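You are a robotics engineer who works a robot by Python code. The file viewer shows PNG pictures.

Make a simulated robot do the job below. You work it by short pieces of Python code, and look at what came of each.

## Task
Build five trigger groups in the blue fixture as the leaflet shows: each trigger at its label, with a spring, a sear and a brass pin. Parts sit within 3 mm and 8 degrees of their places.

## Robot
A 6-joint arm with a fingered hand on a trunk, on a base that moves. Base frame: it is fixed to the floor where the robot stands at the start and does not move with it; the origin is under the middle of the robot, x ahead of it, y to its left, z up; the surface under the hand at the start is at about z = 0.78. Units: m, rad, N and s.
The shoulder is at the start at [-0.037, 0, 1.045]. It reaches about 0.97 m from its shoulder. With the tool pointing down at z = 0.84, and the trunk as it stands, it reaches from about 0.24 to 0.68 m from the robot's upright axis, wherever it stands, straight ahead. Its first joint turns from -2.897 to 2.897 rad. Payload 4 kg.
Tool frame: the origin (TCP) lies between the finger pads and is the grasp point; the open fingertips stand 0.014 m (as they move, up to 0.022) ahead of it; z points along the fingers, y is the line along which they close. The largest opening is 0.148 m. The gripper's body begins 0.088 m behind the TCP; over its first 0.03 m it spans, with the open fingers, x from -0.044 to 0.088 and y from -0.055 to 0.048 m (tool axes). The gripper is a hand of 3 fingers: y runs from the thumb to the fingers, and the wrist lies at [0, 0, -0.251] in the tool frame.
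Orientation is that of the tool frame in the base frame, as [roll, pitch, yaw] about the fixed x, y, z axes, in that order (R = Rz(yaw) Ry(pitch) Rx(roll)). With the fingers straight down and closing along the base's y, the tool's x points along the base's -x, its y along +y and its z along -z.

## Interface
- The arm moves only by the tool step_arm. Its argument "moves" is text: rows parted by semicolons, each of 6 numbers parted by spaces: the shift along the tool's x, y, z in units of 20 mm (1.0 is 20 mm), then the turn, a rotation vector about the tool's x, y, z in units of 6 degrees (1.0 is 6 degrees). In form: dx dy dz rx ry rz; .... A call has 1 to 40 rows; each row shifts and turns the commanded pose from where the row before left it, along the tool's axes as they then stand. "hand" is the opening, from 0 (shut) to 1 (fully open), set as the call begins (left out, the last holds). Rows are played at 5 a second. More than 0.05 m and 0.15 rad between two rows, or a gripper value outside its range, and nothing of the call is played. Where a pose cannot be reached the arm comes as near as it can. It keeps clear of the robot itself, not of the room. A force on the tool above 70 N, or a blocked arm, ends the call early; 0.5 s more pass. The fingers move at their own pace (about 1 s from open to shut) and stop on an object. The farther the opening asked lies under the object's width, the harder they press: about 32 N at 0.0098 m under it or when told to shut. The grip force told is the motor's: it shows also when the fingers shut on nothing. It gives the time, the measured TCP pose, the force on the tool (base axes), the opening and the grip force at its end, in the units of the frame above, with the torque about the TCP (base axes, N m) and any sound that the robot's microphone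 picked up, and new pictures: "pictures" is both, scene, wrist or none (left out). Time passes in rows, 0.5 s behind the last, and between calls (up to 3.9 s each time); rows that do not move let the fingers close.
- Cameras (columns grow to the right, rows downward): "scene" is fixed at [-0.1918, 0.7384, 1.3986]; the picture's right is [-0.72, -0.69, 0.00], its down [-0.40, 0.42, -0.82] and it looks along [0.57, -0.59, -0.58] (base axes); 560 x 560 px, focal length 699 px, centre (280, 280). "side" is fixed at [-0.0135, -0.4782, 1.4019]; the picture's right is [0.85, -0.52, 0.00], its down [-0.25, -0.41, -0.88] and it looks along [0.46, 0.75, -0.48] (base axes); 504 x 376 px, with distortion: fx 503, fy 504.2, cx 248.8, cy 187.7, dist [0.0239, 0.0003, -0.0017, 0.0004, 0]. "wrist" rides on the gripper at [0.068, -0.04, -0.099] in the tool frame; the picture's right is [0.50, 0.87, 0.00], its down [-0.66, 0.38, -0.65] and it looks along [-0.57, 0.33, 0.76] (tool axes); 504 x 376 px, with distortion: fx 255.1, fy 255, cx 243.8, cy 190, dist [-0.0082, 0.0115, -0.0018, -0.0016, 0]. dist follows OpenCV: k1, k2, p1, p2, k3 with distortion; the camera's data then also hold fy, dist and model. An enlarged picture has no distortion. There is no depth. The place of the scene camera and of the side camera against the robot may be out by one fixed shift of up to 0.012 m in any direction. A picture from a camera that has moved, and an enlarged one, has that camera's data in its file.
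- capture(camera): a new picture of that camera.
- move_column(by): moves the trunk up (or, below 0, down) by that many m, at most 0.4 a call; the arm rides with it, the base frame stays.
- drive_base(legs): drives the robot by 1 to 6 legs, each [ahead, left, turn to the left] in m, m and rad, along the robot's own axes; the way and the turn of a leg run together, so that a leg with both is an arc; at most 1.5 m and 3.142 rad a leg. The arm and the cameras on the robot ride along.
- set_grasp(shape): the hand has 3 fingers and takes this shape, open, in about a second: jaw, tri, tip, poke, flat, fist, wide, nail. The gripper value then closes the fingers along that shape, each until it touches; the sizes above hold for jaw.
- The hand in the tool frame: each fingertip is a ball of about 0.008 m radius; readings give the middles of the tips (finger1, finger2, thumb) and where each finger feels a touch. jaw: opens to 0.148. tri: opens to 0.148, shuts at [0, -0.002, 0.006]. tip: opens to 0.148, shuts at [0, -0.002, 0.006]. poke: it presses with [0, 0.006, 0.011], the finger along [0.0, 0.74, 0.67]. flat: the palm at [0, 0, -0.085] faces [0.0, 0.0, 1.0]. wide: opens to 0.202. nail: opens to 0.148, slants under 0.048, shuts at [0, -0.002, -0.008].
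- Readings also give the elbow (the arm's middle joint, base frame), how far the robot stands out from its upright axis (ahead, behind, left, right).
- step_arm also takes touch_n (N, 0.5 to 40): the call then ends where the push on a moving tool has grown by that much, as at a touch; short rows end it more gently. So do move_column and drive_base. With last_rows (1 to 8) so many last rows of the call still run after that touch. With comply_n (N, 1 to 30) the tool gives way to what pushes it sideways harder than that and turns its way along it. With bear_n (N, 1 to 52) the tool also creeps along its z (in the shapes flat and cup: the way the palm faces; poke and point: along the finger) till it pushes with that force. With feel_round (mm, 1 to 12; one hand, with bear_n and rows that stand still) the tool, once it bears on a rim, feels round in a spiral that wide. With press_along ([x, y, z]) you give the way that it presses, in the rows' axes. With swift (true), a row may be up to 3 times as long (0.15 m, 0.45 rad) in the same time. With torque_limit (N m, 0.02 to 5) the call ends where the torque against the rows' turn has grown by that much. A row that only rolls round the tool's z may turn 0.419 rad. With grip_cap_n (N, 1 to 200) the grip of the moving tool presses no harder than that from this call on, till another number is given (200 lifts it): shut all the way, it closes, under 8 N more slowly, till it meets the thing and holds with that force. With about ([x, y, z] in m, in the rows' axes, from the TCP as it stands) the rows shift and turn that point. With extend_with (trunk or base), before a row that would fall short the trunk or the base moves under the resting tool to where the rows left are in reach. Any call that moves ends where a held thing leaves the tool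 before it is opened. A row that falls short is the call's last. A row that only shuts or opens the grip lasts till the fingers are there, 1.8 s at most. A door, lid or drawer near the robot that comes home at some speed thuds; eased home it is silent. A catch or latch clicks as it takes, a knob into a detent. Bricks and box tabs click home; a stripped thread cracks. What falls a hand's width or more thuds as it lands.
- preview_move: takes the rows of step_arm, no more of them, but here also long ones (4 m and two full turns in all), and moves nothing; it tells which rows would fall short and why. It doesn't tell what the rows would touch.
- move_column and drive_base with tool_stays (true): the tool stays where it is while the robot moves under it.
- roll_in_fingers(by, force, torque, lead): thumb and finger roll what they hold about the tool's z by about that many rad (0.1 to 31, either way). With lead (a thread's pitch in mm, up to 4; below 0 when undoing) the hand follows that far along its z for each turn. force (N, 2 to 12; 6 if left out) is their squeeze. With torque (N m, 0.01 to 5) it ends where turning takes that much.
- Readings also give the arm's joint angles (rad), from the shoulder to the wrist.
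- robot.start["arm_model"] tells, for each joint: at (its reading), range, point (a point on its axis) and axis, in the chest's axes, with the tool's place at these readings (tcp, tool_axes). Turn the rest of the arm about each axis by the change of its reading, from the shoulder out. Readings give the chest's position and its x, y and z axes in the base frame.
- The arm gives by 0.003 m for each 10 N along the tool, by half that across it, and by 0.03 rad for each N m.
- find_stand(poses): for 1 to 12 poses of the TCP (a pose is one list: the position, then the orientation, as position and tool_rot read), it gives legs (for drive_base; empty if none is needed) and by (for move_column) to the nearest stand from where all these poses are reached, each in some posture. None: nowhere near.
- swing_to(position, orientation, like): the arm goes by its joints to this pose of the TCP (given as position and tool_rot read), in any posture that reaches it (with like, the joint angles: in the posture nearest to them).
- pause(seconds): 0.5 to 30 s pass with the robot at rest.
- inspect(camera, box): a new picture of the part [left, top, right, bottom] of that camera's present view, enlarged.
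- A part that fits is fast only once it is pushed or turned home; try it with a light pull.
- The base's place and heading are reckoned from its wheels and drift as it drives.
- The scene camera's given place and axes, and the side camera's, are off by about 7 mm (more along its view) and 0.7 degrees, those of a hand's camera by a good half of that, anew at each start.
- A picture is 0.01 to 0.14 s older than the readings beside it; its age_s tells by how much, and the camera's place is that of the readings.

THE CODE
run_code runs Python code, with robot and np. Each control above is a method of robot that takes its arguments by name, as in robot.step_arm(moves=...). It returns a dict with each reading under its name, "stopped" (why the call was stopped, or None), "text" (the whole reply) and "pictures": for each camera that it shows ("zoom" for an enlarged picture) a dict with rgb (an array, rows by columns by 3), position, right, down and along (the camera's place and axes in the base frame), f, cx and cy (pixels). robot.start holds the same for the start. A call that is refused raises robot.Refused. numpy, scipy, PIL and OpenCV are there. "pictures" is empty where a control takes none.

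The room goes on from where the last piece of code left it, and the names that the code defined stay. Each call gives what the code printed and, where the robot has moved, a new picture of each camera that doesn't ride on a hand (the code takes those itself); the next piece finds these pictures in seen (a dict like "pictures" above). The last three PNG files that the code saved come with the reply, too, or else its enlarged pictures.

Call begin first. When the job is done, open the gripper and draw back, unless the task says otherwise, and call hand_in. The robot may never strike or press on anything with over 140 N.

Request:
begin()

```text
The code runs in /workdir/runs/start0.
clock: 0.0
position: [0.3916, -0.0433, 1.0516]
tool_rot: [-3.141, 0.0, -3.14]
force: [-0.2, 0.8, 0.3]
torque: [0.02, 0.04, 0.02]
width: 0.1479
gripper_force: 0.1
shape: jaw
fingertips: [[0.0714, 0.0404, 0.0063], [-0.0711, 0.0411, 0.0063], [-0.0003, -0.0816, 0.0054]]
joint angles: [0.117, -0.012, 0.0, 1.82, 0.023, 1.155, -1.695]
elbow: [0.0634, -0.0028, 1.4074]
trunk travel left (down, up): [-0.196, 0.121]
robot x, y, heading: [-0.0002, 0.0005, 0.001]
stands out: [0.474, 0.309, 0.336, 0.26]
chest position: [-0.0671, 0.0005, 1.0505]
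chest axes: [[0.9836, 0.0, -0.1803], [0.0, 1.0, 0.0], [0.1803, 0.0, 0.9836]]
at 0 s; pictures: scene, side
```

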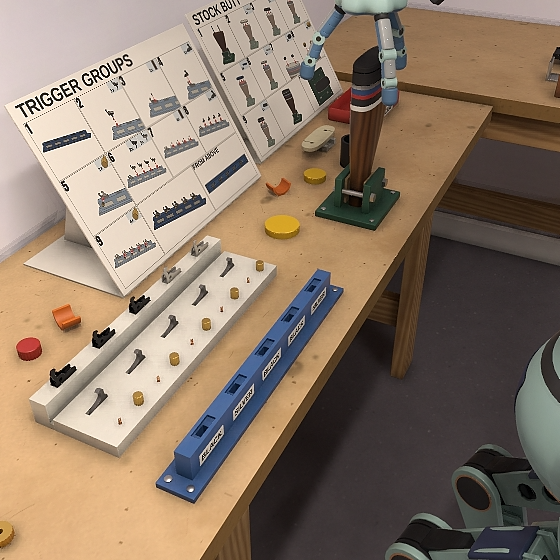

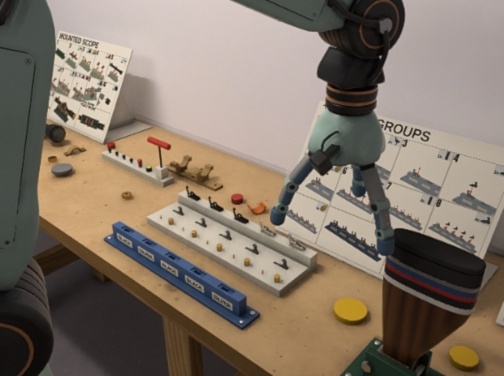

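```python
print(robot.start.keys())
print(robot.start['arm_model'])
r=robot.inspect(camera='scene', box=[0,20,270,300])
from PIL import Image
Image.fromarray(r['pictures']['zoom']['rgb']).save('a.png')
r=robot.inspect(camera='scene', box=[20,220,350,520])
Image.fromarray(r['pictures']['zoom']['rgb']).save('b.png')
print(r['pictures']['zoom']['rgb'].shape, {k:v for k,v in r['pictures']['zoom'].items() if k!='rgb'})
```

```text
dict_keys(['stopped', 'text', 'clock', 'position', 'tool_rot', 'force', 'torque', 'width', 'gripper_force', 'shape', 'fingertips', 'joint angles', 'elbow', 'trunk travel left (down, up)', 'robot x, y, heading', 'stands out', 'chest position', 'chest axes', 'pictures', 'arm_model'])
{'at': [0.11641, -0.01309, 0.0, 1.81968, 0.02286, 1.15488, -1.69454], 'range': [[-2.86234, 2.86234], [-1.46608, 2.05949], [0.0, 0.0], [0.03491, 2.56563], [-2.86234, 2.86234], [-2.00713, 2.00713], [-3.00197, 3.00197]], 'point': [[0.03, 0.0, -0.1675], [0.03, 0.0, 0.0], [0.0285, 0.0002, 0.1123], [0.0629, -0.0038, 0.3749], [0.1785, -0.0174, 0.386], [0.4055, -0.0439, 0.3311], [0.4181, -0.0439, 0.2622]], 'axis': [[0.0, 0.0, -1.0], [0.1161, 0.9932, 0.0], [0.0, 0.0, 0.0], [0.1161, 0.9932, 0.0], [0.9657, -0.1129, -0.2337], [0.1214, 0.9924, 0.0223], [0.1804, 0.0, -0.9836]], 'slides': [False, False, False, False, False, False, False], 'tcp': [0.4507, -0.0439, 0.0845], 'tool_axes': [[-0.9836, 0.0, -0.1804], [0.0, 1.0, 0.0], [0.1804, 0.0, -0.9836]]}
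(560, 560, 3) {'position': array([-0.1918,  0.7384,  1.3986]), 'right': array([-0.7197, -0.6943,  0.    ]), 'down': array([-0.4006,  0.4152, -0.8168]), 'along': array([ 0.5671, -0.5878, -0.5769]), 'f': 1186.1, 'cx': 441.2, 'cy': 127.3, 'age_s': 0.028}
at 0 s; pictures: a.png, b.png
```

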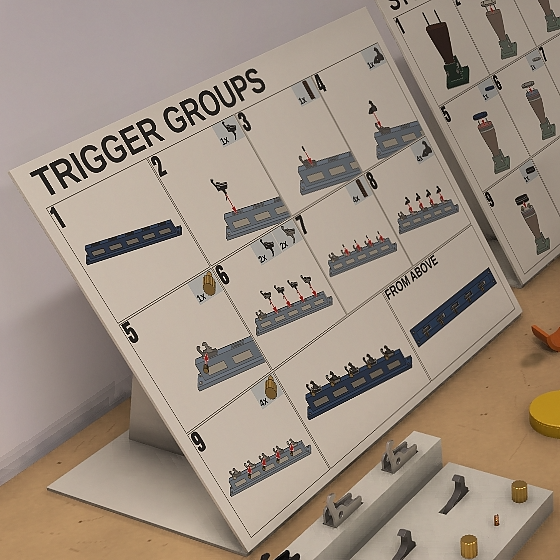

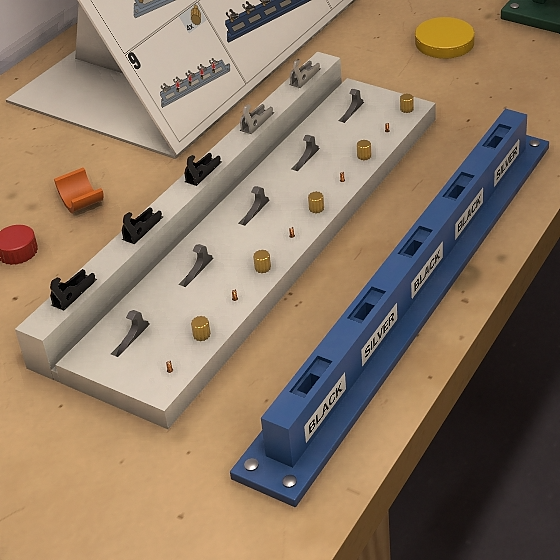

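```python
def zoom(cam, box, name):
    r=robot.inspect(camera=cam, box=box)
    p=r['pictures']['zoom']
    Image.fromarray(p['rgb']).save(name)
    return p
zoom('scene',[70,65,165,160],'a.png')
zoom('scene',[130,35,225,130],'b.png')
zoom('scene',[70,135,165,230],'c.png')
```

```text
at 0 s; pictures: a.png, b.png, c.png
```

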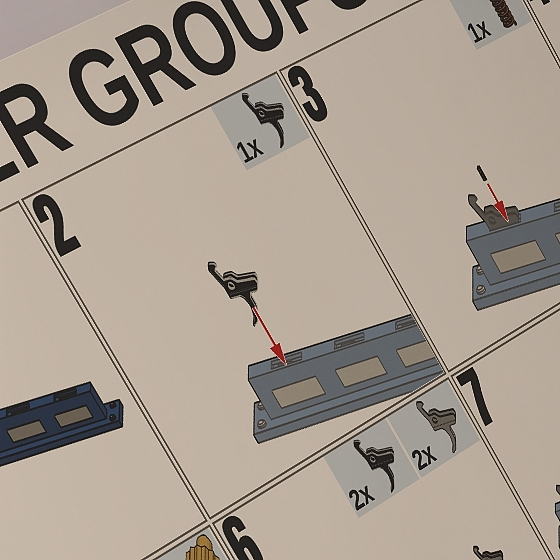

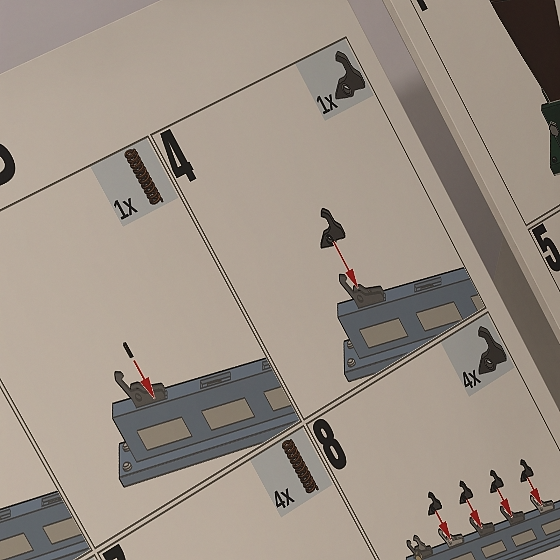

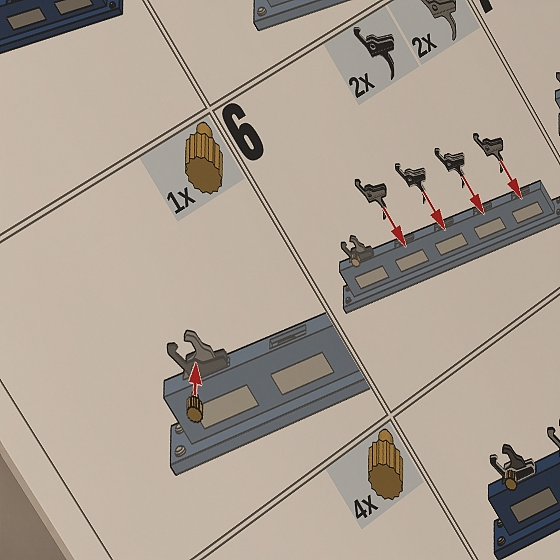

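```python
import cv2
def ray(p,u,v):
    if 'dist' in p and p.get('dist') is not None:
        K=np.array([[p['f'],0,p['cx']],[0,p.get('fy',p['f']),p['cy']],[0,0,1]])
        x,y=cv2.undistortPoints(np.array([[[u,v]]],float),K,np.array(p['dist'],float))[0,0]
    else:
        x,y=(u-p['cx'])/p['f'],(v-p['cy'])/p['f']
    d=np.array(p['along'])+x*np.array(p['right'])+y*np.array(p['down'])
    return np.array(p['position']),d/np.linalg.norm(d)
def onz(p,u,v,z):
    o,d=ray(p,u,v); return o+d*(z-o[2])/d[2]
S0=robot.start['pictures']['scene']; D0=robot.start['pictures']['side']
print({k:v for k,v in D0.items() if k!='rgb'})
for n,(u,v) in dict(fixL=(194,503),fixL2=(156,487),fixR=(343,292),trayFL=(119,457),trayBL=(35,421),trayFR=(277,275),leafL=(125,298),leafR=(261,180),stock=(357,215),tableedge1=(210,560),tableedge2=(492,106),yel=(282,230)).items():
    print(n,onz(S0,u,v,0.78).round(3))
zoom('scene',[140,150,255,265],'a.png')
zoom('scene',[95,190,190,285],'b.png')
zoom('scene',[160,85,255,180],'c.png')
```

```text
{'position': array([-0.0135, -0.4782,  1.4019]), 'right': array([ 0.8526, -0.5226,  0.    ]), 'down': array([-0.2508, -0.4092, -0.8773]), 'along': array([ 0.4584,  0.748 , -0.48  ]), 'f': 503.0, 'cx': 248.8, 'cy': 187.7, 'fy': 504.2, 'dist': array([ 0.0239,  0.0003, -0.0017,  0.0004,  0.    ]), 'model': 'radial', 'age_s': 0.031}
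fixL [0.198 0.465 0.78 ]
fixL2 [0.243 0.48  0.78 ]
fixR [0.327 0.065 0.78 ]
trayFL [0.307 0.484 0.78 ]
trayBL [0.424 0.521 0.78 ]
trayFR [0.429 0.102 0.78 ]
leafL [0.549 0.301 0.78 ]
leafR [ 0.674 -0.106  0.78 ]
stock [ 0.457 -0.13   0.78 ]
tableedge1 [0.136 0.498 0.78 ]
tableedge2 [ 0.551 -0.755  0.78 ]
yel [ 0.517 -0.001  0.78 ]
at 0 s; pictures: a.png, b.png, c.png
```

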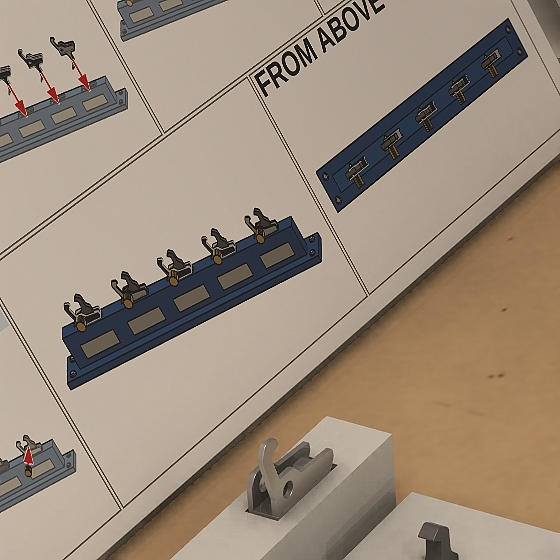

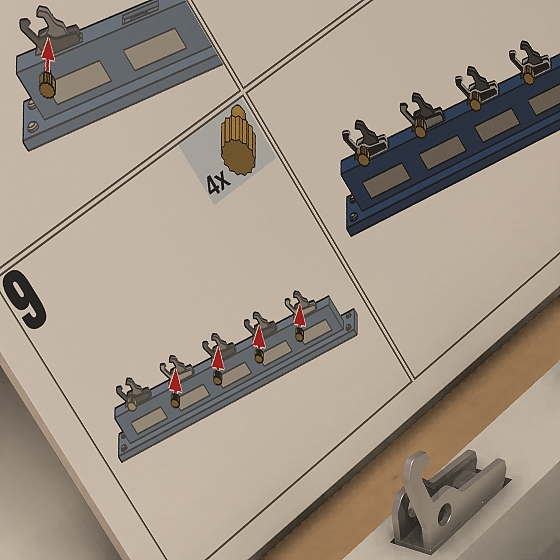

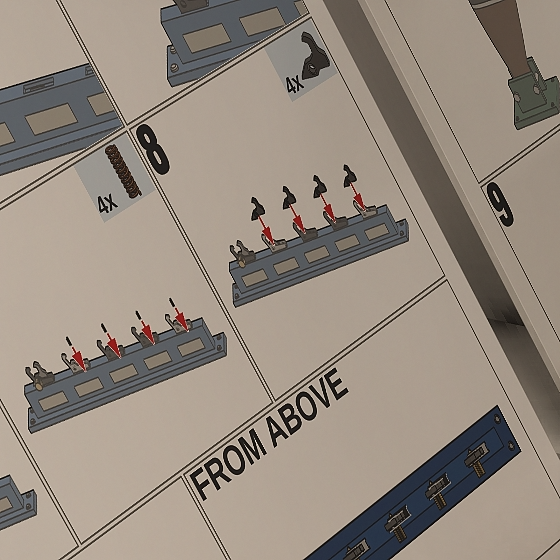

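```python
zoom('scene',[35,345,130,440],'a.png')
zoom('scene',[165,365,260,460],'b.png')
zoom('scene',[185,225,280,320],'c.png')
```

```text
at 0 s; pictures: a.png, b.png, c.png
```

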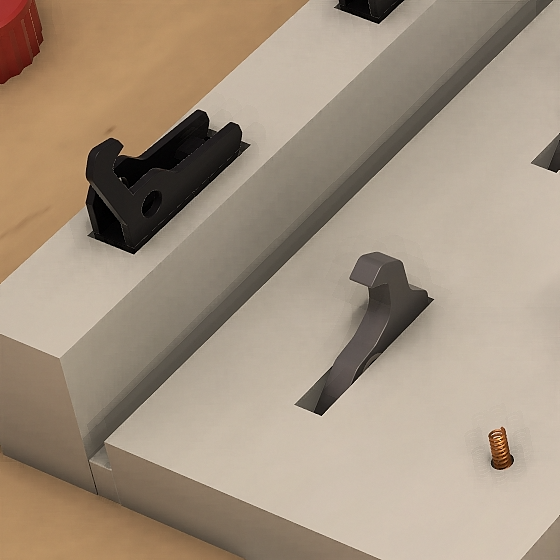

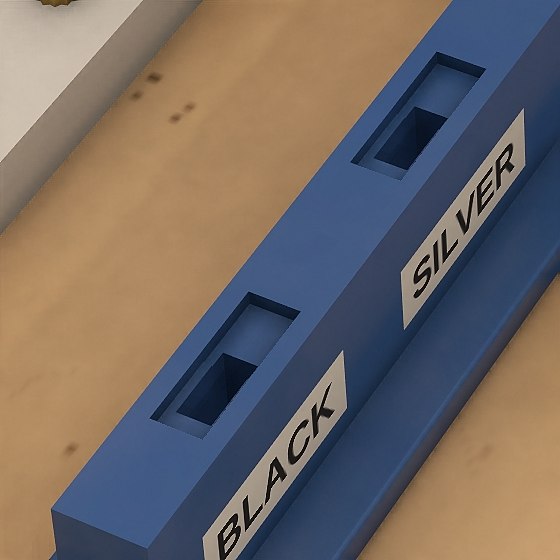

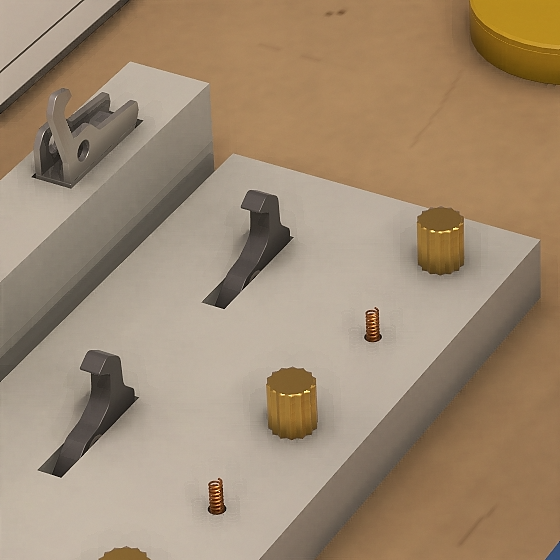

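```python
from scipy.spatial.transform import Rotation as Rot
import time, pickle
class St: pass
st=St(); st.r=robot.start; st.log=[]
def Rm(rpy): return Rot.from_euler('xyz',rpy).as_matrix()
def rpy(R): return Rot.from_matrix(R).as_euler('xyz')
def pose(r=None):
    r=r or st.r
    return np.array(r['position'],float),Rm(r['tool_rot'])
def upd(r):
    if 'position' in r: st.r=r
    return r
def brief(r=None):
    r=r or st.r
    print('t',r.get('clock'),'stop',r.get('stopped'),'p',np.round(r['position'],4),'rpy',np.round(r['tool_rot'],3),'F',r['force'],'w',r['width'],'gf',r['gripper_force'])
def rows_between(p0,R0,p1,R1,step=0.03,ang=0.1,n=None):
    rv=Rot.from_matrix(R0.T@R1).as_rotvec()
    if n is None: n=max(1,int(np.ceil(max(np.linalg.norm(p1-p0)/step,np.linalg.norm(rv)/ang))))
    rows=[];R=R0.copy();dR=Rot.from_rotvec(rv/n).as_matrix()
    for i in range(n):
        d=R.T@((p1-p0)/n)
        rows.append(np.r_[d/0.02,rv/n/np.deg2rad(6)]);R=R@dR
    return rows
def fmt(rows): return '; '.join(' '.join('%.5f'%x for x in r) for r in rows)
Z6=np.zeros(6)
def goto(p1,R1=None,step=0.03,ang=0.1,still=0,**kw):
    p0,R0=pose()
    if R1 is None: R1=R0
    rows=rows_between(p0,R0,np.array(p1,float),R1,step,ang)+[Z6]*still
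    while rows:
        r=upd(robot.step_arm(moves=fmt(rows[:40]),**kw)); rows=rows[40:]
        if r['stopped']: print('STOPPED',r['stopped']); break
    return r
p,R=pose()
r=goto(p+[0,0.0,0.06]); brief()
r=goto([0.36,0.2,1.10],pictures='wrist'); brief()
print(r['text'])
w=r['pictures']['wrist']; Image.fromarray(w['rgb']).save('a.png')
print({k:v for k,v in w.items() if k!='rgb'})
print(r.keys())
```

```text
t 1.1 stop None p [ 0.3915 -0.0428  1.1124] rpy [-3.141  0.    -3.14 ] F [-0.3, 0.7, 1.2] w 0.1479 gf 0.0
t 3.4 stop None p [0.3611 0.2006 1.0984] rpy [-3.137e+00  1.000e-03 -3.140e+00] F [-0.7, 0.0, -0.2] w 0.1479 gf 0.1
clock: 3.4
position: [0.3611, 0.2006, 1.0984]
tool_rot: [-3.137, 0.001, -3.14]
force: [-0.7, 0.0, -0.2]
torque: [0.01, -0.04, -0.04]
width: 0.1479
gripper_force: 0.1
shape: jaw
fingertips: [[0.0714, 0.0404, 0.0063], [-0.0711, 0.0411, 0.0063], [-0.0003, -0.0816, 0.0054]]
joint angles: [-0.538, 0.016, 0.0, 1.674, -0.099, 1.299, -1.014]
elbow: [0.0676, 0.0212, 1.4091]
joints allow a turn about the tool's z of: [4.014, -1.92]
trunk travel left (down, up): [-0.196, 0.121]
robot x, y, heading: [-0.0002, 0.0005, 0.001]
stands out: [0.443, 0.309, 0.335, 0.26]
chest position: [-0.0671, 0.0005, 1.0505]
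chest axes: [[0.9836, 0.0, -0.1803], [0.0, 1.0, 0.0001], [0.1803, -0.0001, 0.9836]]
{'position': array([0.292 , 0.1595, 1.1963]), 'right': array([-0.5003,  0.8658, -0.0039]), 'down': array([0.6542, 0.3811, 0.6533]), 'along': array([ 0.5671,  0.3243, -0.7571]), 'f': 255.1, 'cx': 243.8, 'cy': 190.0, 'fy': 255.0, 'dist': array([-0.0082,  0.0115, -0.0018, -0.0016,  0.    ]), 'model': 'radial', 'age_s': 0.043}
dict_keys(['stopped', 'text', 'clock', 'position', 'tool_rot', 'force', 'torque', 'width', 'gripper_force', 'shape', 'fingertips', 'joint angles', 'elbow', "joints allow a turn about the tool's z of", 'trunk travel left (down, up)', 'robot x, y, heading', 'stands out', 'chest position', 'chest axes', 'pictures'])
at 3 s; pictures: scene, side, a.png
```

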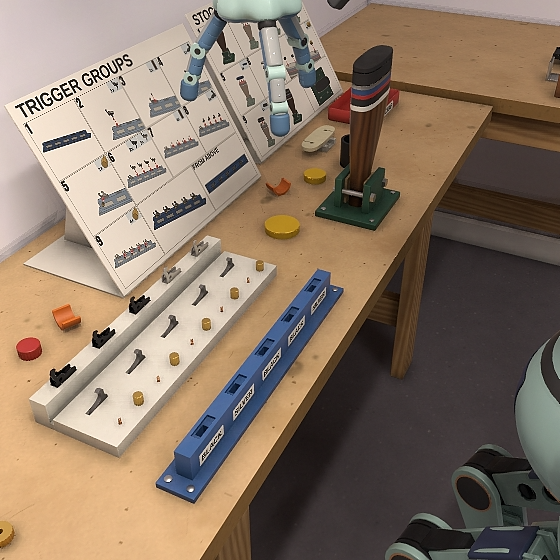

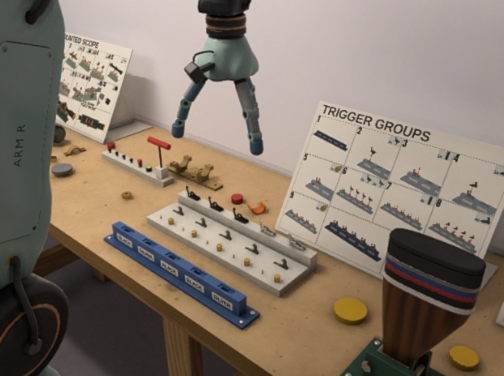

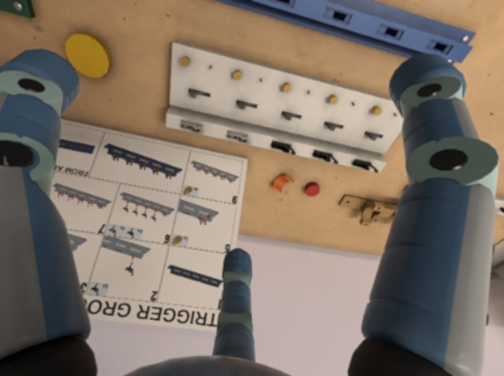

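```python
def still(n=3,**kw): return upd(robot.step_arm(moves=fmt([Z6]*n),**kw))
def save(p,name): Image.fromarray(p['rgb']).save(name)
ims=[]
for sh in ['tip','nail']:
    upd(robot.set_grasp(shape=sh))
    for h in [0.5,0.3,0.2,0.15,0.1,0.06,0.03,0.0]:
        r=still(2,hand=h)
        print(sh,h,r['width'],r['fingertips'],r['gripper_force'],r['position'])
        if h in (0.1,0.0):
            ims.append(robot.capture(camera='wrist')['pictures']['wrist']['rgb'])
    zoom('scene',[190,30,310,150],'b.png' if sh=='tip' else 'c.png')
Image.fromarray(np.vstack([np.hstack(ims[:2]),np.hstack(ims[2:])])).save('a.png')
```

```text
tip 0.5 0.0733 [[0.0384, 0.0225, 0.0063], [-0.0388, 0.0226, 0.0066], [0.0005, -0.0449, 0.0064]] 0.1 [0.3611, 0.2002, 1.0983]
tip 0.3 0.0464 [[0.0258, 0.0147, 0.0054], [-0.0264, 0.0157, 0.005], [0.0001, -0.0299, 0.0061]] 0.0 [0.3611, 0.2002, 1.0983]
tip 0.2 0.0299 [[0.0193, 0.0107, 0.0055], [-0.0198, 0.0111, 0.0055], [0.0003, -0.0233, 0.0053]] 0.1 [0.3611, 0.2002, 1.0983]
tip 0.15 0.0206 [[0.0129, 0.0067, 0.0046], [-0.0133, 0.007, 0.0042], [-0.0001, -0.0166, 0.0041]] 0.1 [0.3611, 0.2002, 1.0983]
tip 0.1 0.0131 [[0.0097, 0.0062, 0.0054], [-0.0108, 0.0057, 0.0046], [0.0003, -0.0134, 0.0052]] 0.0 [0.3611, 0.2002, 1.0983]
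tip 0.06 0.0087 [[0.0074, 0.0043, 0.0035], [-0.0074, 0.0039, 0.0035], [0.0001, -0.0106, 0.0051]] 0.0 [0.3611, 0.2002, 1.0983]
tip 0.03 0.0061 [[0.0063, 0.0028, 0.0047], [-0.007, 0.0036, 0.0042], [0.0002, -0.008, 0.004]] 0.1 [0.3611, 0.2002, 1.0983]
tip 0.0 0.0001 [[0.0047, 0.0027, 0.0058], [-0.0053, 0.0031, 0.0061], [0.0001, -0.0045, 0.0046]] 31.9 [0.3611, 0.2002, 1.0983]
nail 0.5 0.0728 [[0.0385, 0.0223, 0.0057], [-0.0382, 0.022, 0.0066], [-0.0004, -0.0449, 0.0055]] 0.1 [0.3611, 0.2002, 1.0983]
nail 0.3 0.0471 [[0.0258, 0.0151, -0.0076], [-0.026, 0.0147, -0.0075], [0.0002, -0.0305, -0.0076]] 0.0 [0.3611, 0.2002, 1.0983]
nail 0.2 0.0283 [[0.0194, 0.0106, -0.0082], [-0.0186, 0.0113, -0.0076], [-0.0002, -0.0221, -0.0081]] 0.1 [0.3611, 0.2002, 1.0983]
nail 0.15 0.021 [[0.0162, 0.0096, -0.0082], [-0.0157, 0.0095, -0.0085], [-0.0005, -0.0191, -0.0083]] 0.1 [0.3611, 0.2002, 1.0983]
nail 0.1 0.0143 [[0.0135, 0.0083, -0.0086], [-0.0132, 0.0071, -0.0081], [0.0005, -0.0147, -0.0082]] 0.0 [0.3611, 0.2002, 1.0983]
nail 0.06 0.0085 [[0.0106, 0.006, -0.0084], [-0.0111, 0.0062, -0.0074], [-0.0008, -0.0122, -0.0085]] 0.0 [0.3611, 0.2002, 1.0983]
nail 0.03 0.0045 [[0.008, 0.0044, -0.0087], [-0.0095, 0.0041, -0.0092], [-0.0008, -0.009, -0.0084]] 0.0 [0.3611, 0.2002, 1.0983]
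nail 0.0 0.0 [[0.0052, 0.0036, -0.0077], [-0.0051, 0.0037, -0.009], [-0.0007, -0.0052, -0.0092]] 31.7 [0.3611, 0.2002, 1.0983]
at 26 s; pictures: scene, side, b.png, c.png, a.png
```

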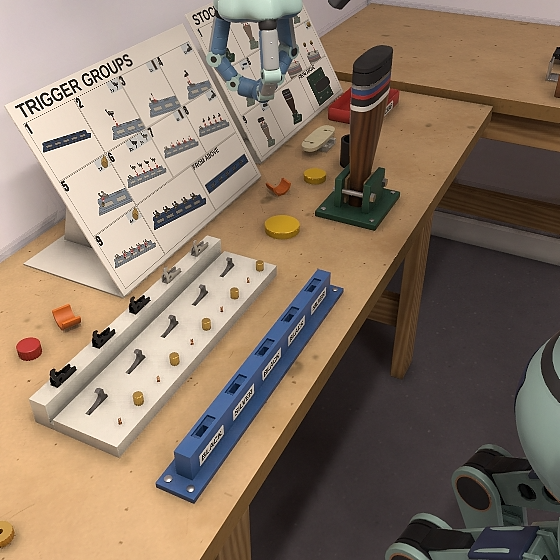

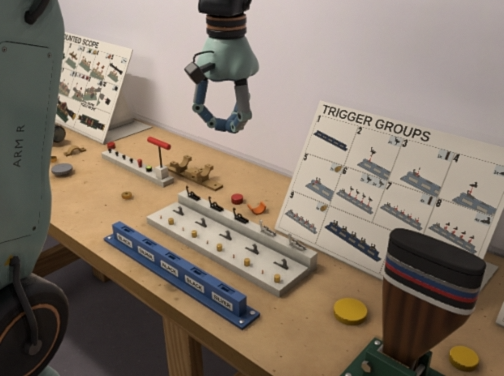

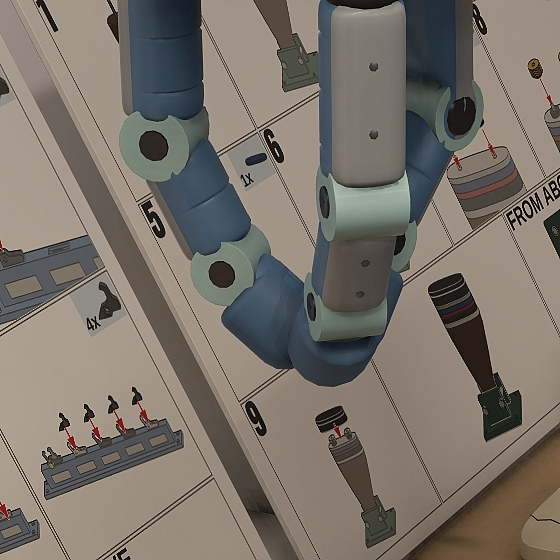

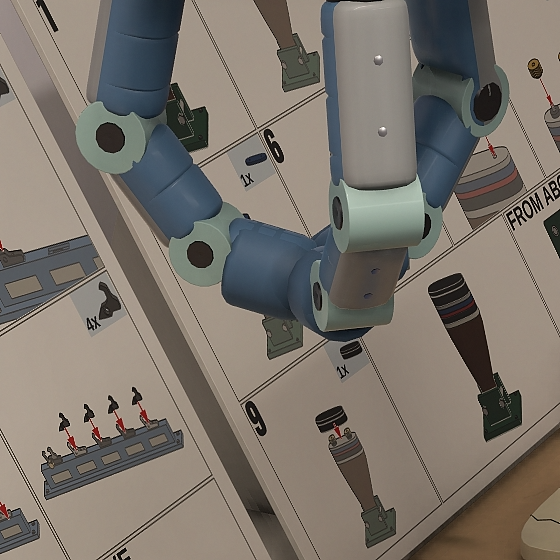

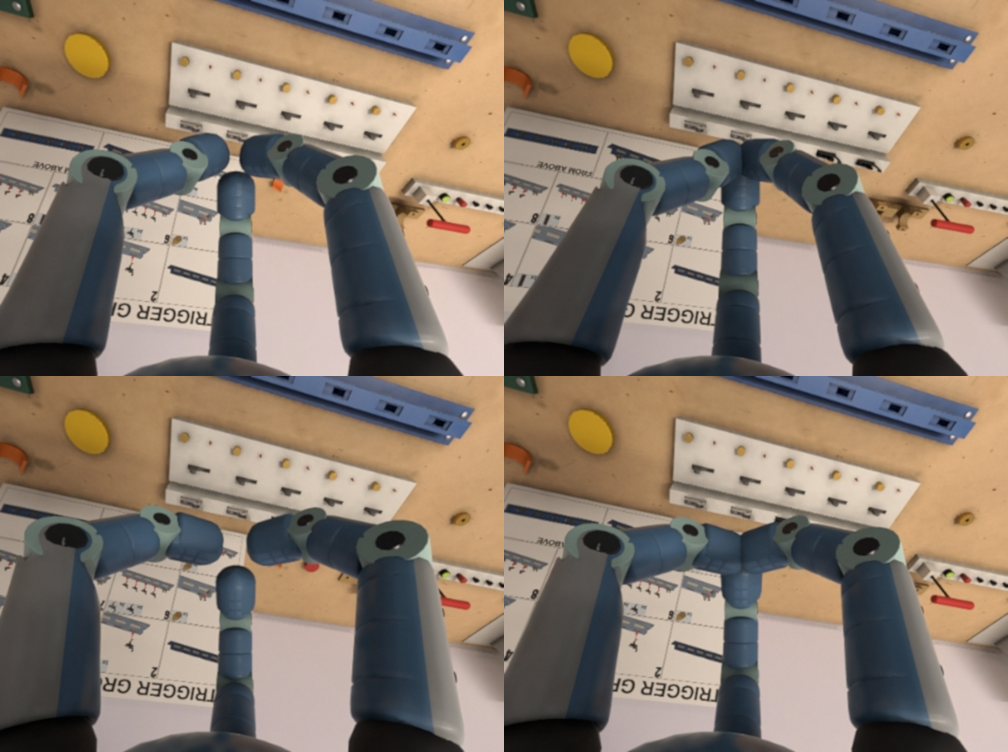

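```python
upd(robot.set_grasp(shape='tip'))
r=still(2,hand=0.1); print(r['fingertips'],r['width'])
zoom('wrist',[170,100,310,220],'a.png')
zoom('side',[185,80,265,140],'b.png')
AM=robot.start['arm_model']
def fk_chest(q):
    R=np.eye(3);t=np.zeros(3);pts=[]
    for i in range(7):
        a=np.array(AM['axis'][i]);pt=np.array(AM['point'][i])
        pts.append(R@pt+t)
        if np.linalg.norm(a)<0.5: continue
        Ri=Rot.from_rotvec(a/np.linalg.norm(a)*(q[i]-AM['at'][i])).as_matrix()
        t=t+R@(pt-Ri@pt);R=R@Ri
    return R@np.array(AM['tcp'])+t,R@np.array(AM['tool_axes']).T,pts
def fk(q,cp=None,cR=None):
    if cp is None: cp=np.array(st.r['chest position']);cR=np.array(st.r['chest axes']).T
    p,R,pts=fk_chest(q)
    return cp+cR@p,cR@R,[cp+cR@x for x in pts]
p,R,pts=fk(st.r['joint angles']);print(p,rpy(R),st.r['position'],st.r['tool_rot'],np.round(pts,3))
from scipy.optimize import least_squares
idx=[0,1,3,4,5,6]
lo=np.array([AM['range'][i][0] for i in idx]);hi=np.array([AM['range'][i][1] for i in idx])
def ik(p,R,q0=None,cp=None,cR=None):
    q0=np.array(q0 if q0 is not None else st.r['joint angles'],float)
    def f(x):
        q=np.zeros(7);q[idx]=x
        pp,RR,_=fk(q,cp,cR)
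        return np.r_[pp-p,0.2*Rot.from_matrix(R.T@RR).as_rotvec()]
    s=least_squares(f,np.clip(q0[idx],lo+1e-3,hi-1e-3),bounds=(lo,hi))
    q=np.zeros(7);q[idx]=s.x
    return q,np.linalg.norm(s.fun)
print(ik(*pose()))
```

```text
[[0.0103, 0.0064, 0.0043], [-0.0102, 0.006, 0.0037], [0.0002, -0.0152, 0.0043]] 0.0162
[0.36008573 0.1992851  1.09811934] [-3.14082638e+00 -3.90508775e-04 -3.14147295e+00] [0.3611, 0.2002, 1.0983] [3.141, -0.001, 3.141] [[-6.800e-02  0.000e+00  8.800e-01]
 [-3.800e-02  0.000e+00  1.045e+00]
 [-1.600e-02  1.000e-03  1.155e+00]
 [ 6.600e-02  2.300e-02  1.406e+00]
 [ 1.680e-01  8.100e-02  1.413e+00]
 [ 3.600e-01  1.990e-01  1.349e+00]
 [ 3.600e-01  1.990e-01  1.279e+00]]
(array([-0.53381237,  0.01733727,  0.        ,  1.67112559, -0.0943954 ,
        1.2983175 , -1.01804581]), np.float64(6.891054830961766e-10))
at 29 s; pictures: scene, side, a.png, b.png
```

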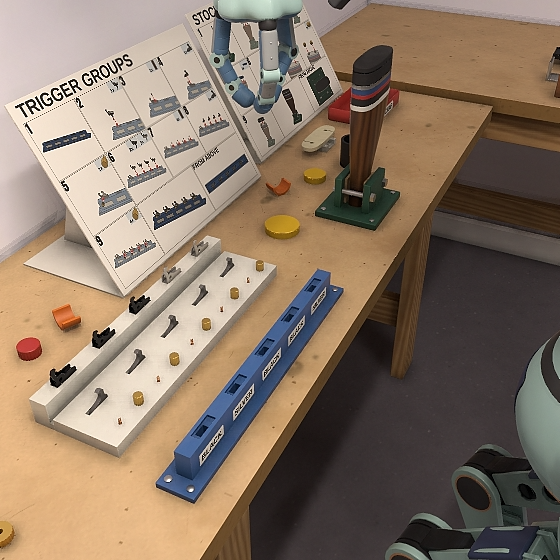

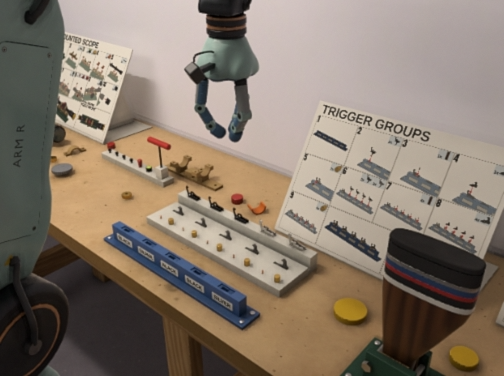

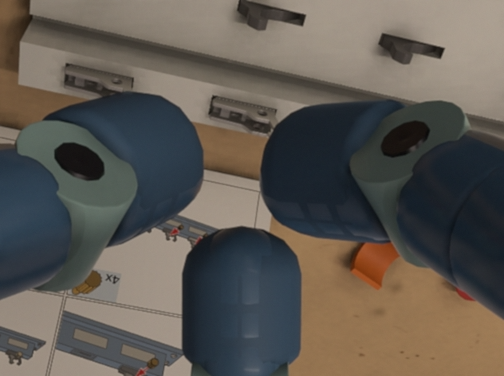

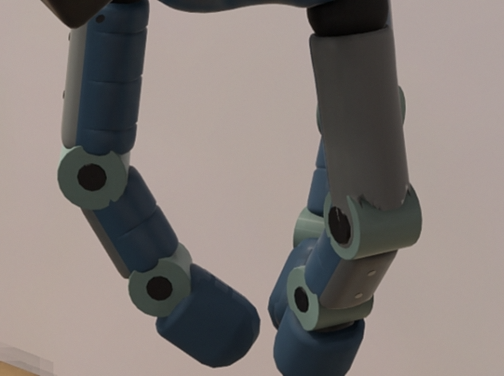

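```python
def Rz(a): return Rot.from_rotvec([0,0,a]).as_matrix()
def Ry(a): return Rot.from_rotvec([0,a,0]).as_matrix()
def Rx(a): return Rot.from_rotvec([a,0,0]).as_matrix()
RD=np.diag([-1.,1,-1])
cp=np.array([-0.0671,0,1.0505]);cR=np.array([[0.9836, 0.0, -0.1803], [0.0, 1.0, 0.0], [0.1803, 0.0, 0.9836]]).T
d2r=np.pi/180
for nf in [0.44,0.47,0.50]:
    print('fixture at',nf)
    for name,dn,z,tilt in [('trig',0.165,0.83,0),('trigup',0.165,0.92,0),('slot',0,0.84,0),('pin-30',0.085,0.82,-30),('pin-45',0.085,0.82,-45),('ins45',-0.03,0.84,45),('ins60',-0.03,0.84,60),('ins75',-0.03,0.84,75),('ins90',-0.03,0.84,90)]:
        for v in [0,0.15]:
            R=Ry(-tilt*d2r)@RD
            q,e=ik(np.array([nf+dn,v,z]),R,q0=[0,0,0,1.8,0,1.2,-1.57],cp=cp,cR=cR)
            print('  ',name,v,q.round(2),round(e,4))
```

```text
fixture at 0.44
   trig 0 [ 0.    0.78  0.    1.16 -0.    1.02 -1.57] 0.0
   trig 0.15 [-0.24  0.84  0.    1.05 -0.05  1.08 -1.32] 0.0
   trigup 0 [ 0.    0.67  0.    1.09 -0.    1.19 -1.57] 0.0
   trigup 0.15 [-0.24  0.74  0.    0.98 -0.05  1.25 -1.32] 0.0
   slot 0 [ 0.    0.39  0.    1.91 -0.    0.66 -1.57] 0.0
   slot 0.15 [-0.31  0.44  0.    1.82 -0.09  0.71 -1.2 ] 0.0
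   pin-30 0 [ 0.    1.    0.    0.84 -0.    1.64 -1.57] 0.0
   pin-30 0.15 [-0.22  1.08  0.    0.68  0.07  1.72 -1.35] 0.0
   pin-45 0 [ 0.    1.23  0.    0.45 -0.    2.01 -1.57] 0.0164
   pin-45 0.15 [-0.2   1.26  0.    0.37  0.13  2.01 -1.34] 0.0248
   ins45 0 [ 0.    0.3   0.    2.57 -0.   -0.67 -1.57] 0.0055
   ins45 0.15 [-0.51  0.35  0.    2.47  0.67 -0.7  -1.81] 0.0
   ins60 0 [ 0.    0.48  0.    2.57 -0.   -1.07 -1.57] 0.0334
   ins60 0.15 [-0.56  0.52  0.    2.54  0.57 -1.17 -1.61] 0.0
   ins75 0 [ 0.    0.87  0.    2.57 -0.   -1.85 -1.57] 0.0271
   ins75 0.15 [-0.58  0.75  0.    2.53  0.58 -1.61 -1.49] 0.0
   ins90 0 [ 0.    0.92  0.    2.57 -0.   -2.01 -1.57] 0.0219
   ins90 0.15 [-0.58  0.98  0.    2.44  0.62 -1.98 -1.41] 0.0
fixture at 0.47
   trig 0 [ 0.    0.88  0.    0.96 -0.    1.12 -1.57] 0.0
   trig 0.15 [-0.23  0.95  0.    0.83 -0.04  1.19 -1.33] 0.0
   trigup 0 [ 0.    0.78  0.    0.88 -0.    1.3  -1.57] 0.0
   trigup 0.15 [-0.23  0.87  0.    0.72 -0.04  1.38 -1.34] 0.0
   slot 0 [ 0.    0.45  0.    1.79 -0.    0.72 -1.57] 0.0
   slot 0.15 [-0.3   0.5   0.    1.71 -0.08  0.76 -1.22] 0.0
   pin-30 0 [ 0.    1.18  0.    0.47 -0.    1.84 -1.57] 0.0
   pin-30 0.15 [-0.21  1.3   0.    0.21  0.08  1.94 -1.34] 0.0063
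   pin-45 0 [ 0.    1.26  0.    0.34 -0.    2.01 -1.57] 0.0351
   pin-45 0.15 [-0.19  1.29  0.    0.27  0.13  2.01 -1.34] 0.0439
   ins45 0 [ 0.    0.32  0.    2.5  -0.   -0.65 -1.57] 0.0
   ins45 0.15 [-0.46  0.38  0.    2.39  0.66 -0.64 -1.85] 0.0
   ins60 0 [ 0.    0.49  0.    2.57 -0.   -1.14 -1.57] 0.0061
   ins60 0.15 [-0.51  0.53  0.    2.47  0.54 -1.1  -1.65] 0.0
   ins75 0 [ 0.    0.75  0.    2.57 -0.   -1.67 -1.57] 0.0045
   ins75 0.15 [-0.53  0.74  0.    2.46  0.53 -1.54 -1.54] 0.0
   ins90 0 [ 0.    0.94  0.    2.49 -0.   -2.01 -1.57] 0.0077
   ins90 0.15 [-0.52  0.95  0.    2.38  0.55 -1.91 -1.47] 0.0
fixture at 0.5
   trig 0 [ 0.    1.01  0.    0.69 -0.    1.26 -1.57] 0.0
   trig 0.15 [-0.22  1.13  0.    0.44 -0.04  1.39 -1.35] 0.0
   trigup 0 [ 0.    0.95  0.    0.55 -0.    1.46 -1.57] 0.0
   trigup 0.15 [-0.22  1.12  0.    0.21 -0.04  1.62 -1.36] 0.0033
   slot 0 [ 0.    0.51  0.    1.67 -0.    0.78 -1.57] 0.0
   slot 0.15 [-0.28  0.56  0.    1.59 -0.07  0.82 -1.25] 0.0
   pin-30 0 [ 0.    1.29  0.    0.21 -0.    1.92 -1.57] 0.0161
   pin-30 0.15 [-0.2   1.29  0.    0.21  0.07  1.88 -1.35] 0.0258
   pin-45 0 [ 0.    1.3   0.    0.24 -0.    2.01 -1.57] 0.0547
   pin-45 0.15 [-0.18  1.31  0.    0.21  0.13  1.98 -1.34] 0.0638
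   ins45 0 [ 0.    0.35  0.    2.4  -0.   -0.58 -1.57] 0.0
   ins45 0.15 [-0.43  0.4   0.    2.3   0.66 -0.59 -1.89] 0.0
   ins60 0 [ 0.    0.5   0.    2.5  -0.   -1.08 -1.57] 0.0
   ins60 0.15 [-0.46  0.53  0.    2.39  0.51 -1.03 -1.68] 0.0
   ins75 0 [ 0.    0.72  0.    2.5  -0.   -1.57 -1.57] 0.0
   ins75 0.15 [-0.48  0.73  0.    2.39  0.48 -1.47 -1.58] 0.0
   ins90 0 [ 0.    0.94  0.    2.41 -0.   -1.96 -1.57] 0.0
   ins90 0.15 [-0.48  0.93  0.    2.31  0.49 -1.84 -1.52] 0.0
at 29 s; pictures: none, as the robot has not moved
```

```python
r=goto([0.25,0.33,1.12],Rz(2.2)@RD,ang=0.14,hand=1.0,pictures='wrist');brief();print(r['joint angles'])
save(r['pictures']['wrist'],'a.png')
```

```text
t 33.1 stop None p [0.249  0.3295 1.1212] rpy [-3.141 -0.007 -0.939] F [0.5, -0.2, -0.8] w 0.1463 gf 0.0
[-0.981, 0.033, 0.0, 1.648, -0.161, 1.363, -2.766]
at 33 s; pictures: scene, side, a.png
```

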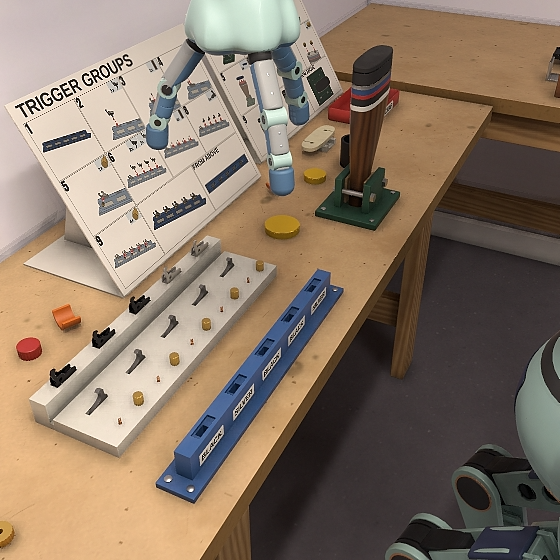

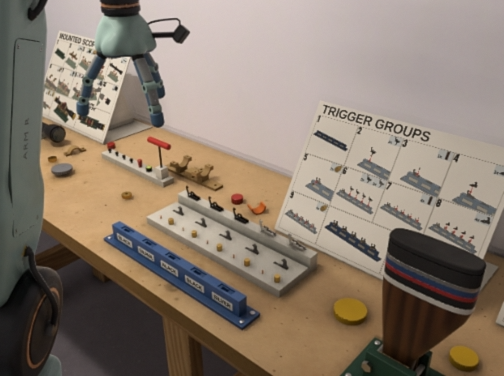

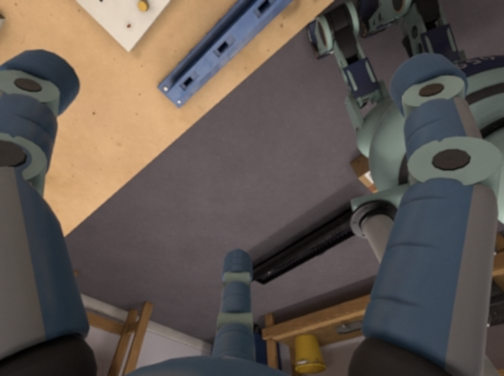

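```python
r=goto([0.38,0.08,1.13],RD,ang=0.14);brief()
r=upd(robot.drive_base(legs=[[-0.176,0.128,0],[0,0,0.315]]));print(r['text'])
```

```text
t 36.7 stop None p [0.3787 0.0796 1.1274] rpy [ 3.139e+00 -2.000e-03  3.138e+00] F [-0.1, -0.4, -0.2] w 0.1463 gf 0.1
clock: 39.6
position: [0.1582, 0.3217, 1.1285]
tool_rot: [3.139, -0.001, -2.835]
force: [0.2, -0.3, -1.2]
torque: [-0.01, -0.02, 0.0]
width: 0.1463
gripper_force: 0.1
shape: tip
fingertips: [[0.0707, 0.0411, 0.0062], [-0.0707, 0.0407, 0.0055], [-0.0001, -0.0824, 0.0056]]
joint angles: [-0.22, -0.07, 0.0, 1.67, -0.037, 1.365, -1.346]
elbow: [-0.1397, 0.1456, 1.412]
trunk travel left (down, up): [-0.196, 0.121]
robot x, y, heading: [-0.1773, 0.1304, 0.309]
stands out: [0.462, 0.309, 0.335, 0.26]
chest position: [-0.242, 0.1105, 1.0504]
chest axes: [[0.9368, 0.2999, -0.1803], [-0.3049, 0.9524, 0.0], [0.1717, 0.0549, 0.9836]]
at 40 s; pictures: scene, side
```

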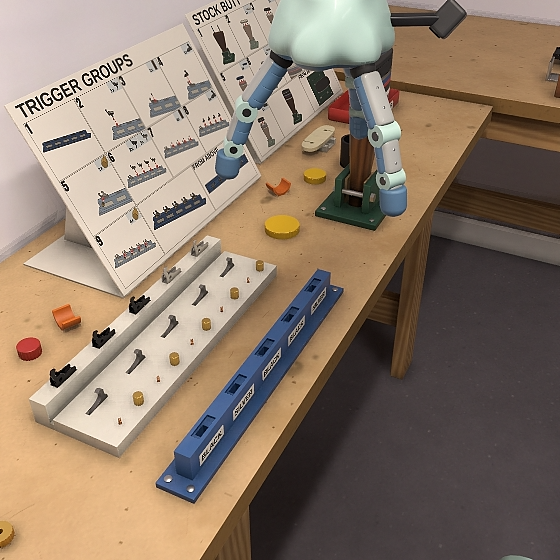

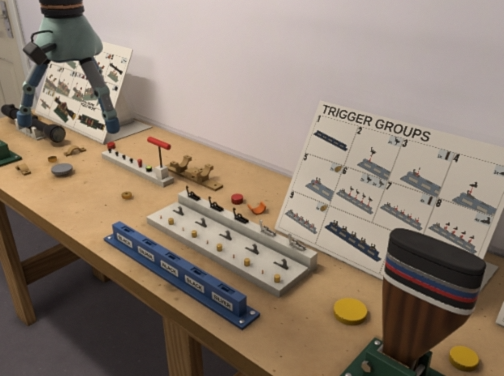

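```python
PSI=0.315; O=np.array([0.29,0.28,0.0])
def W(n,v,z): return O+Rz(PSI)@np.array([n,v,z])
def toW(p): return Rz(PSI).T@(np.array(p)-O)
def RW(yaw=0,tilt=0): return Rz(PSI)@Ry(-tilt*d2r)@Rz(yaw*d2r)@RD
r=goto(W(0.03,0.0,0.95),RW(-30),pictures='wrist');brief();print(r['joint angles'])
save(r['pictures']['wrist'],'a.png')
t=time.time();p=zoom('wrist',[150,40,350,190],'b.png');print(time.time()-t,{k:v for k,v in p.items() if k!='rgb'})
zoom('side',[100,175,330,335],'c.png')
```

```text
t 42.0 stop None p [0.3185 0.2883 0.9502] rpy [ 3.141 -0.004  2.932] F [-0.8, -0.2, 0.6] w 0.1463 gf 0.0
[0.003, 0.407, 0.0, 1.491, 0.003, 1.066, -1.058]
0.6670472621917725 {'position': array([0.2423, 0.2638, 1.0492]), 'right': array([-0.3064,  0.9519,  0.0036]), 'down': array([0.7229, 0.2302, 0.6515]), 'along': array([ 0.6194,  0.2023, -0.7586]), 'f': 640.3, 'cx': 235.7, 'cy': 376.1, 'age_s': 0.025}
at 42 s; pictures: scene, side, a.png, b.png, c.png
```

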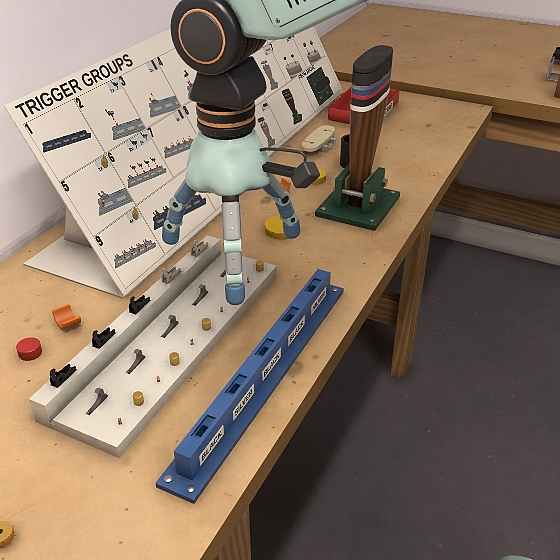

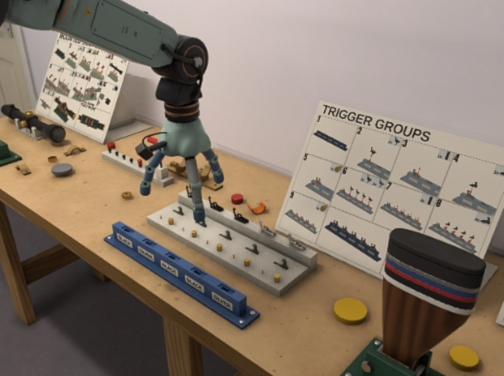

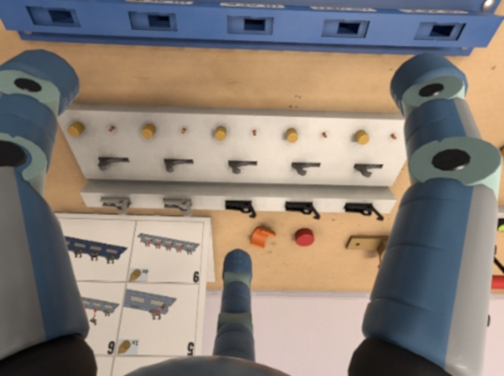

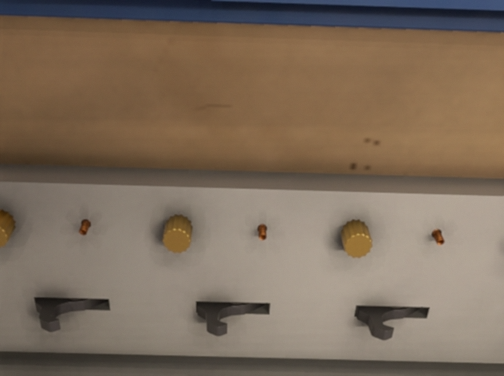

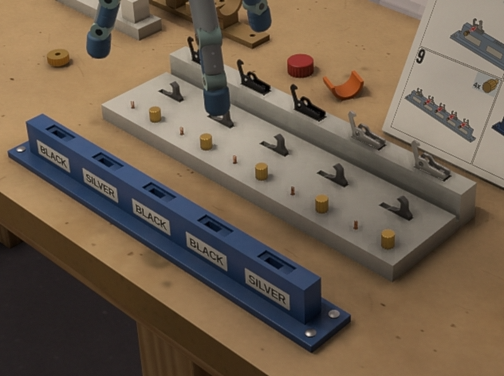

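```python
def mosaic(cam,box,zf):
    Wd,Hd={'scene':(560,560),'side':(504,376),'wrist':(504,376)}[cam]
    f0,cx0,cy0={'scene':(699,280,280),'side':(503,248.8,187.7),'wrist':(255.1,243.8,190.0)}[cam]
    tw,th=Wd/zf,Hd/zf
    l,t,r_,b=box
    nx=max(1,int(np.ceil((r_-l-tw)/(tw*0.94)-1e-6))+1);ny=max(1,int(np.ceil((b-t-th)/(th*0.94)-1e-6))+1)
    F=f0*zf;CX=(cx0-l)*zf;CY=(cy0-t)*zf
    can=np.zeros((int((b-t)*zf),int((r_-l)*zf),3),np.uint8)
    for y0 in np.linspace(t,max(t,b-th),ny):
        for x0 in np.linspace(l,max(l,r_-tw),nx):
            x0=min(x0,Wd-tw);y0=min(y0,Hd-th)
            p=robot.inspect(camera=cam,box=[float(x0),float(y0),float(x0+tw),float(y0+th)])['pictures']['zoom']
            s=F/p['f']
            # continuous coords: pixel centre = index+0.5
            A=np.array([[s,0,CX+s*(0.5-p['cx'])-0.5],[0,s,CY+s*(0.5-p['cy'])-0.5]])
            im=cv2.warpAffine(p['rgb'],A,can.shape[1::-1],flags=cv2.INTER_CUBIC,borderMode=cv2.BORDER_REPLICATE)
            m=np.zeros(p['rgb'].shape[:2],np.uint8);m[1:-1,1:-1]=255
            m=cv2.warpAffine(m,A,can.shape[1::-1],flags=cv2.INTER_NEAREST)>0
            can[m]=im[m]
    # index coordinates (pixel centre = index)
    return dict(cam=cam,rgb=can,f=F,cx=CX-0.5,cy=CY-0.5,position=np.array(p['position']),right=np.array(p['right']),down=np.array(p['down']),along=np.array(p['along']),tp=pose()[0],tR=pose()[1],q=list(st.r['joint angles']))
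views=[]
t=time.time()
views.append(mosaic('wrist',[0,0,504,376],3));print(time.time()-t)
save(views[-1],'a.png')
for (n,v,z,yaw,tilt) in [(0.0,0.10,0.92,-30,0),(0.0,-0.10,0.92,-30,0)]:
    r=goto(W(n,v,z),RW(yaw,tilt),still=2);brief()
    views.append(mosaic('wrist',[0,0,504,376],3))
save(views[1],'b.png')
```

```text
12.391092777252197
t 43.4 stop None p [0.2585 0.3774 0.9191] rpy [3.139 0.004 2.935] F [-1.6, 0.9, -0.1] w 0.1463 gf 0.0
t 45.2 stop None p [0.3201 0.1833 0.9196] rpy [ 3.139e+00 -2.000e-03  2.936e+00] F [0.6, 0.2, 0.3] w 0.1463 gf 0.0
at 45 s; pictures: scene, side, a.png, b.png
```

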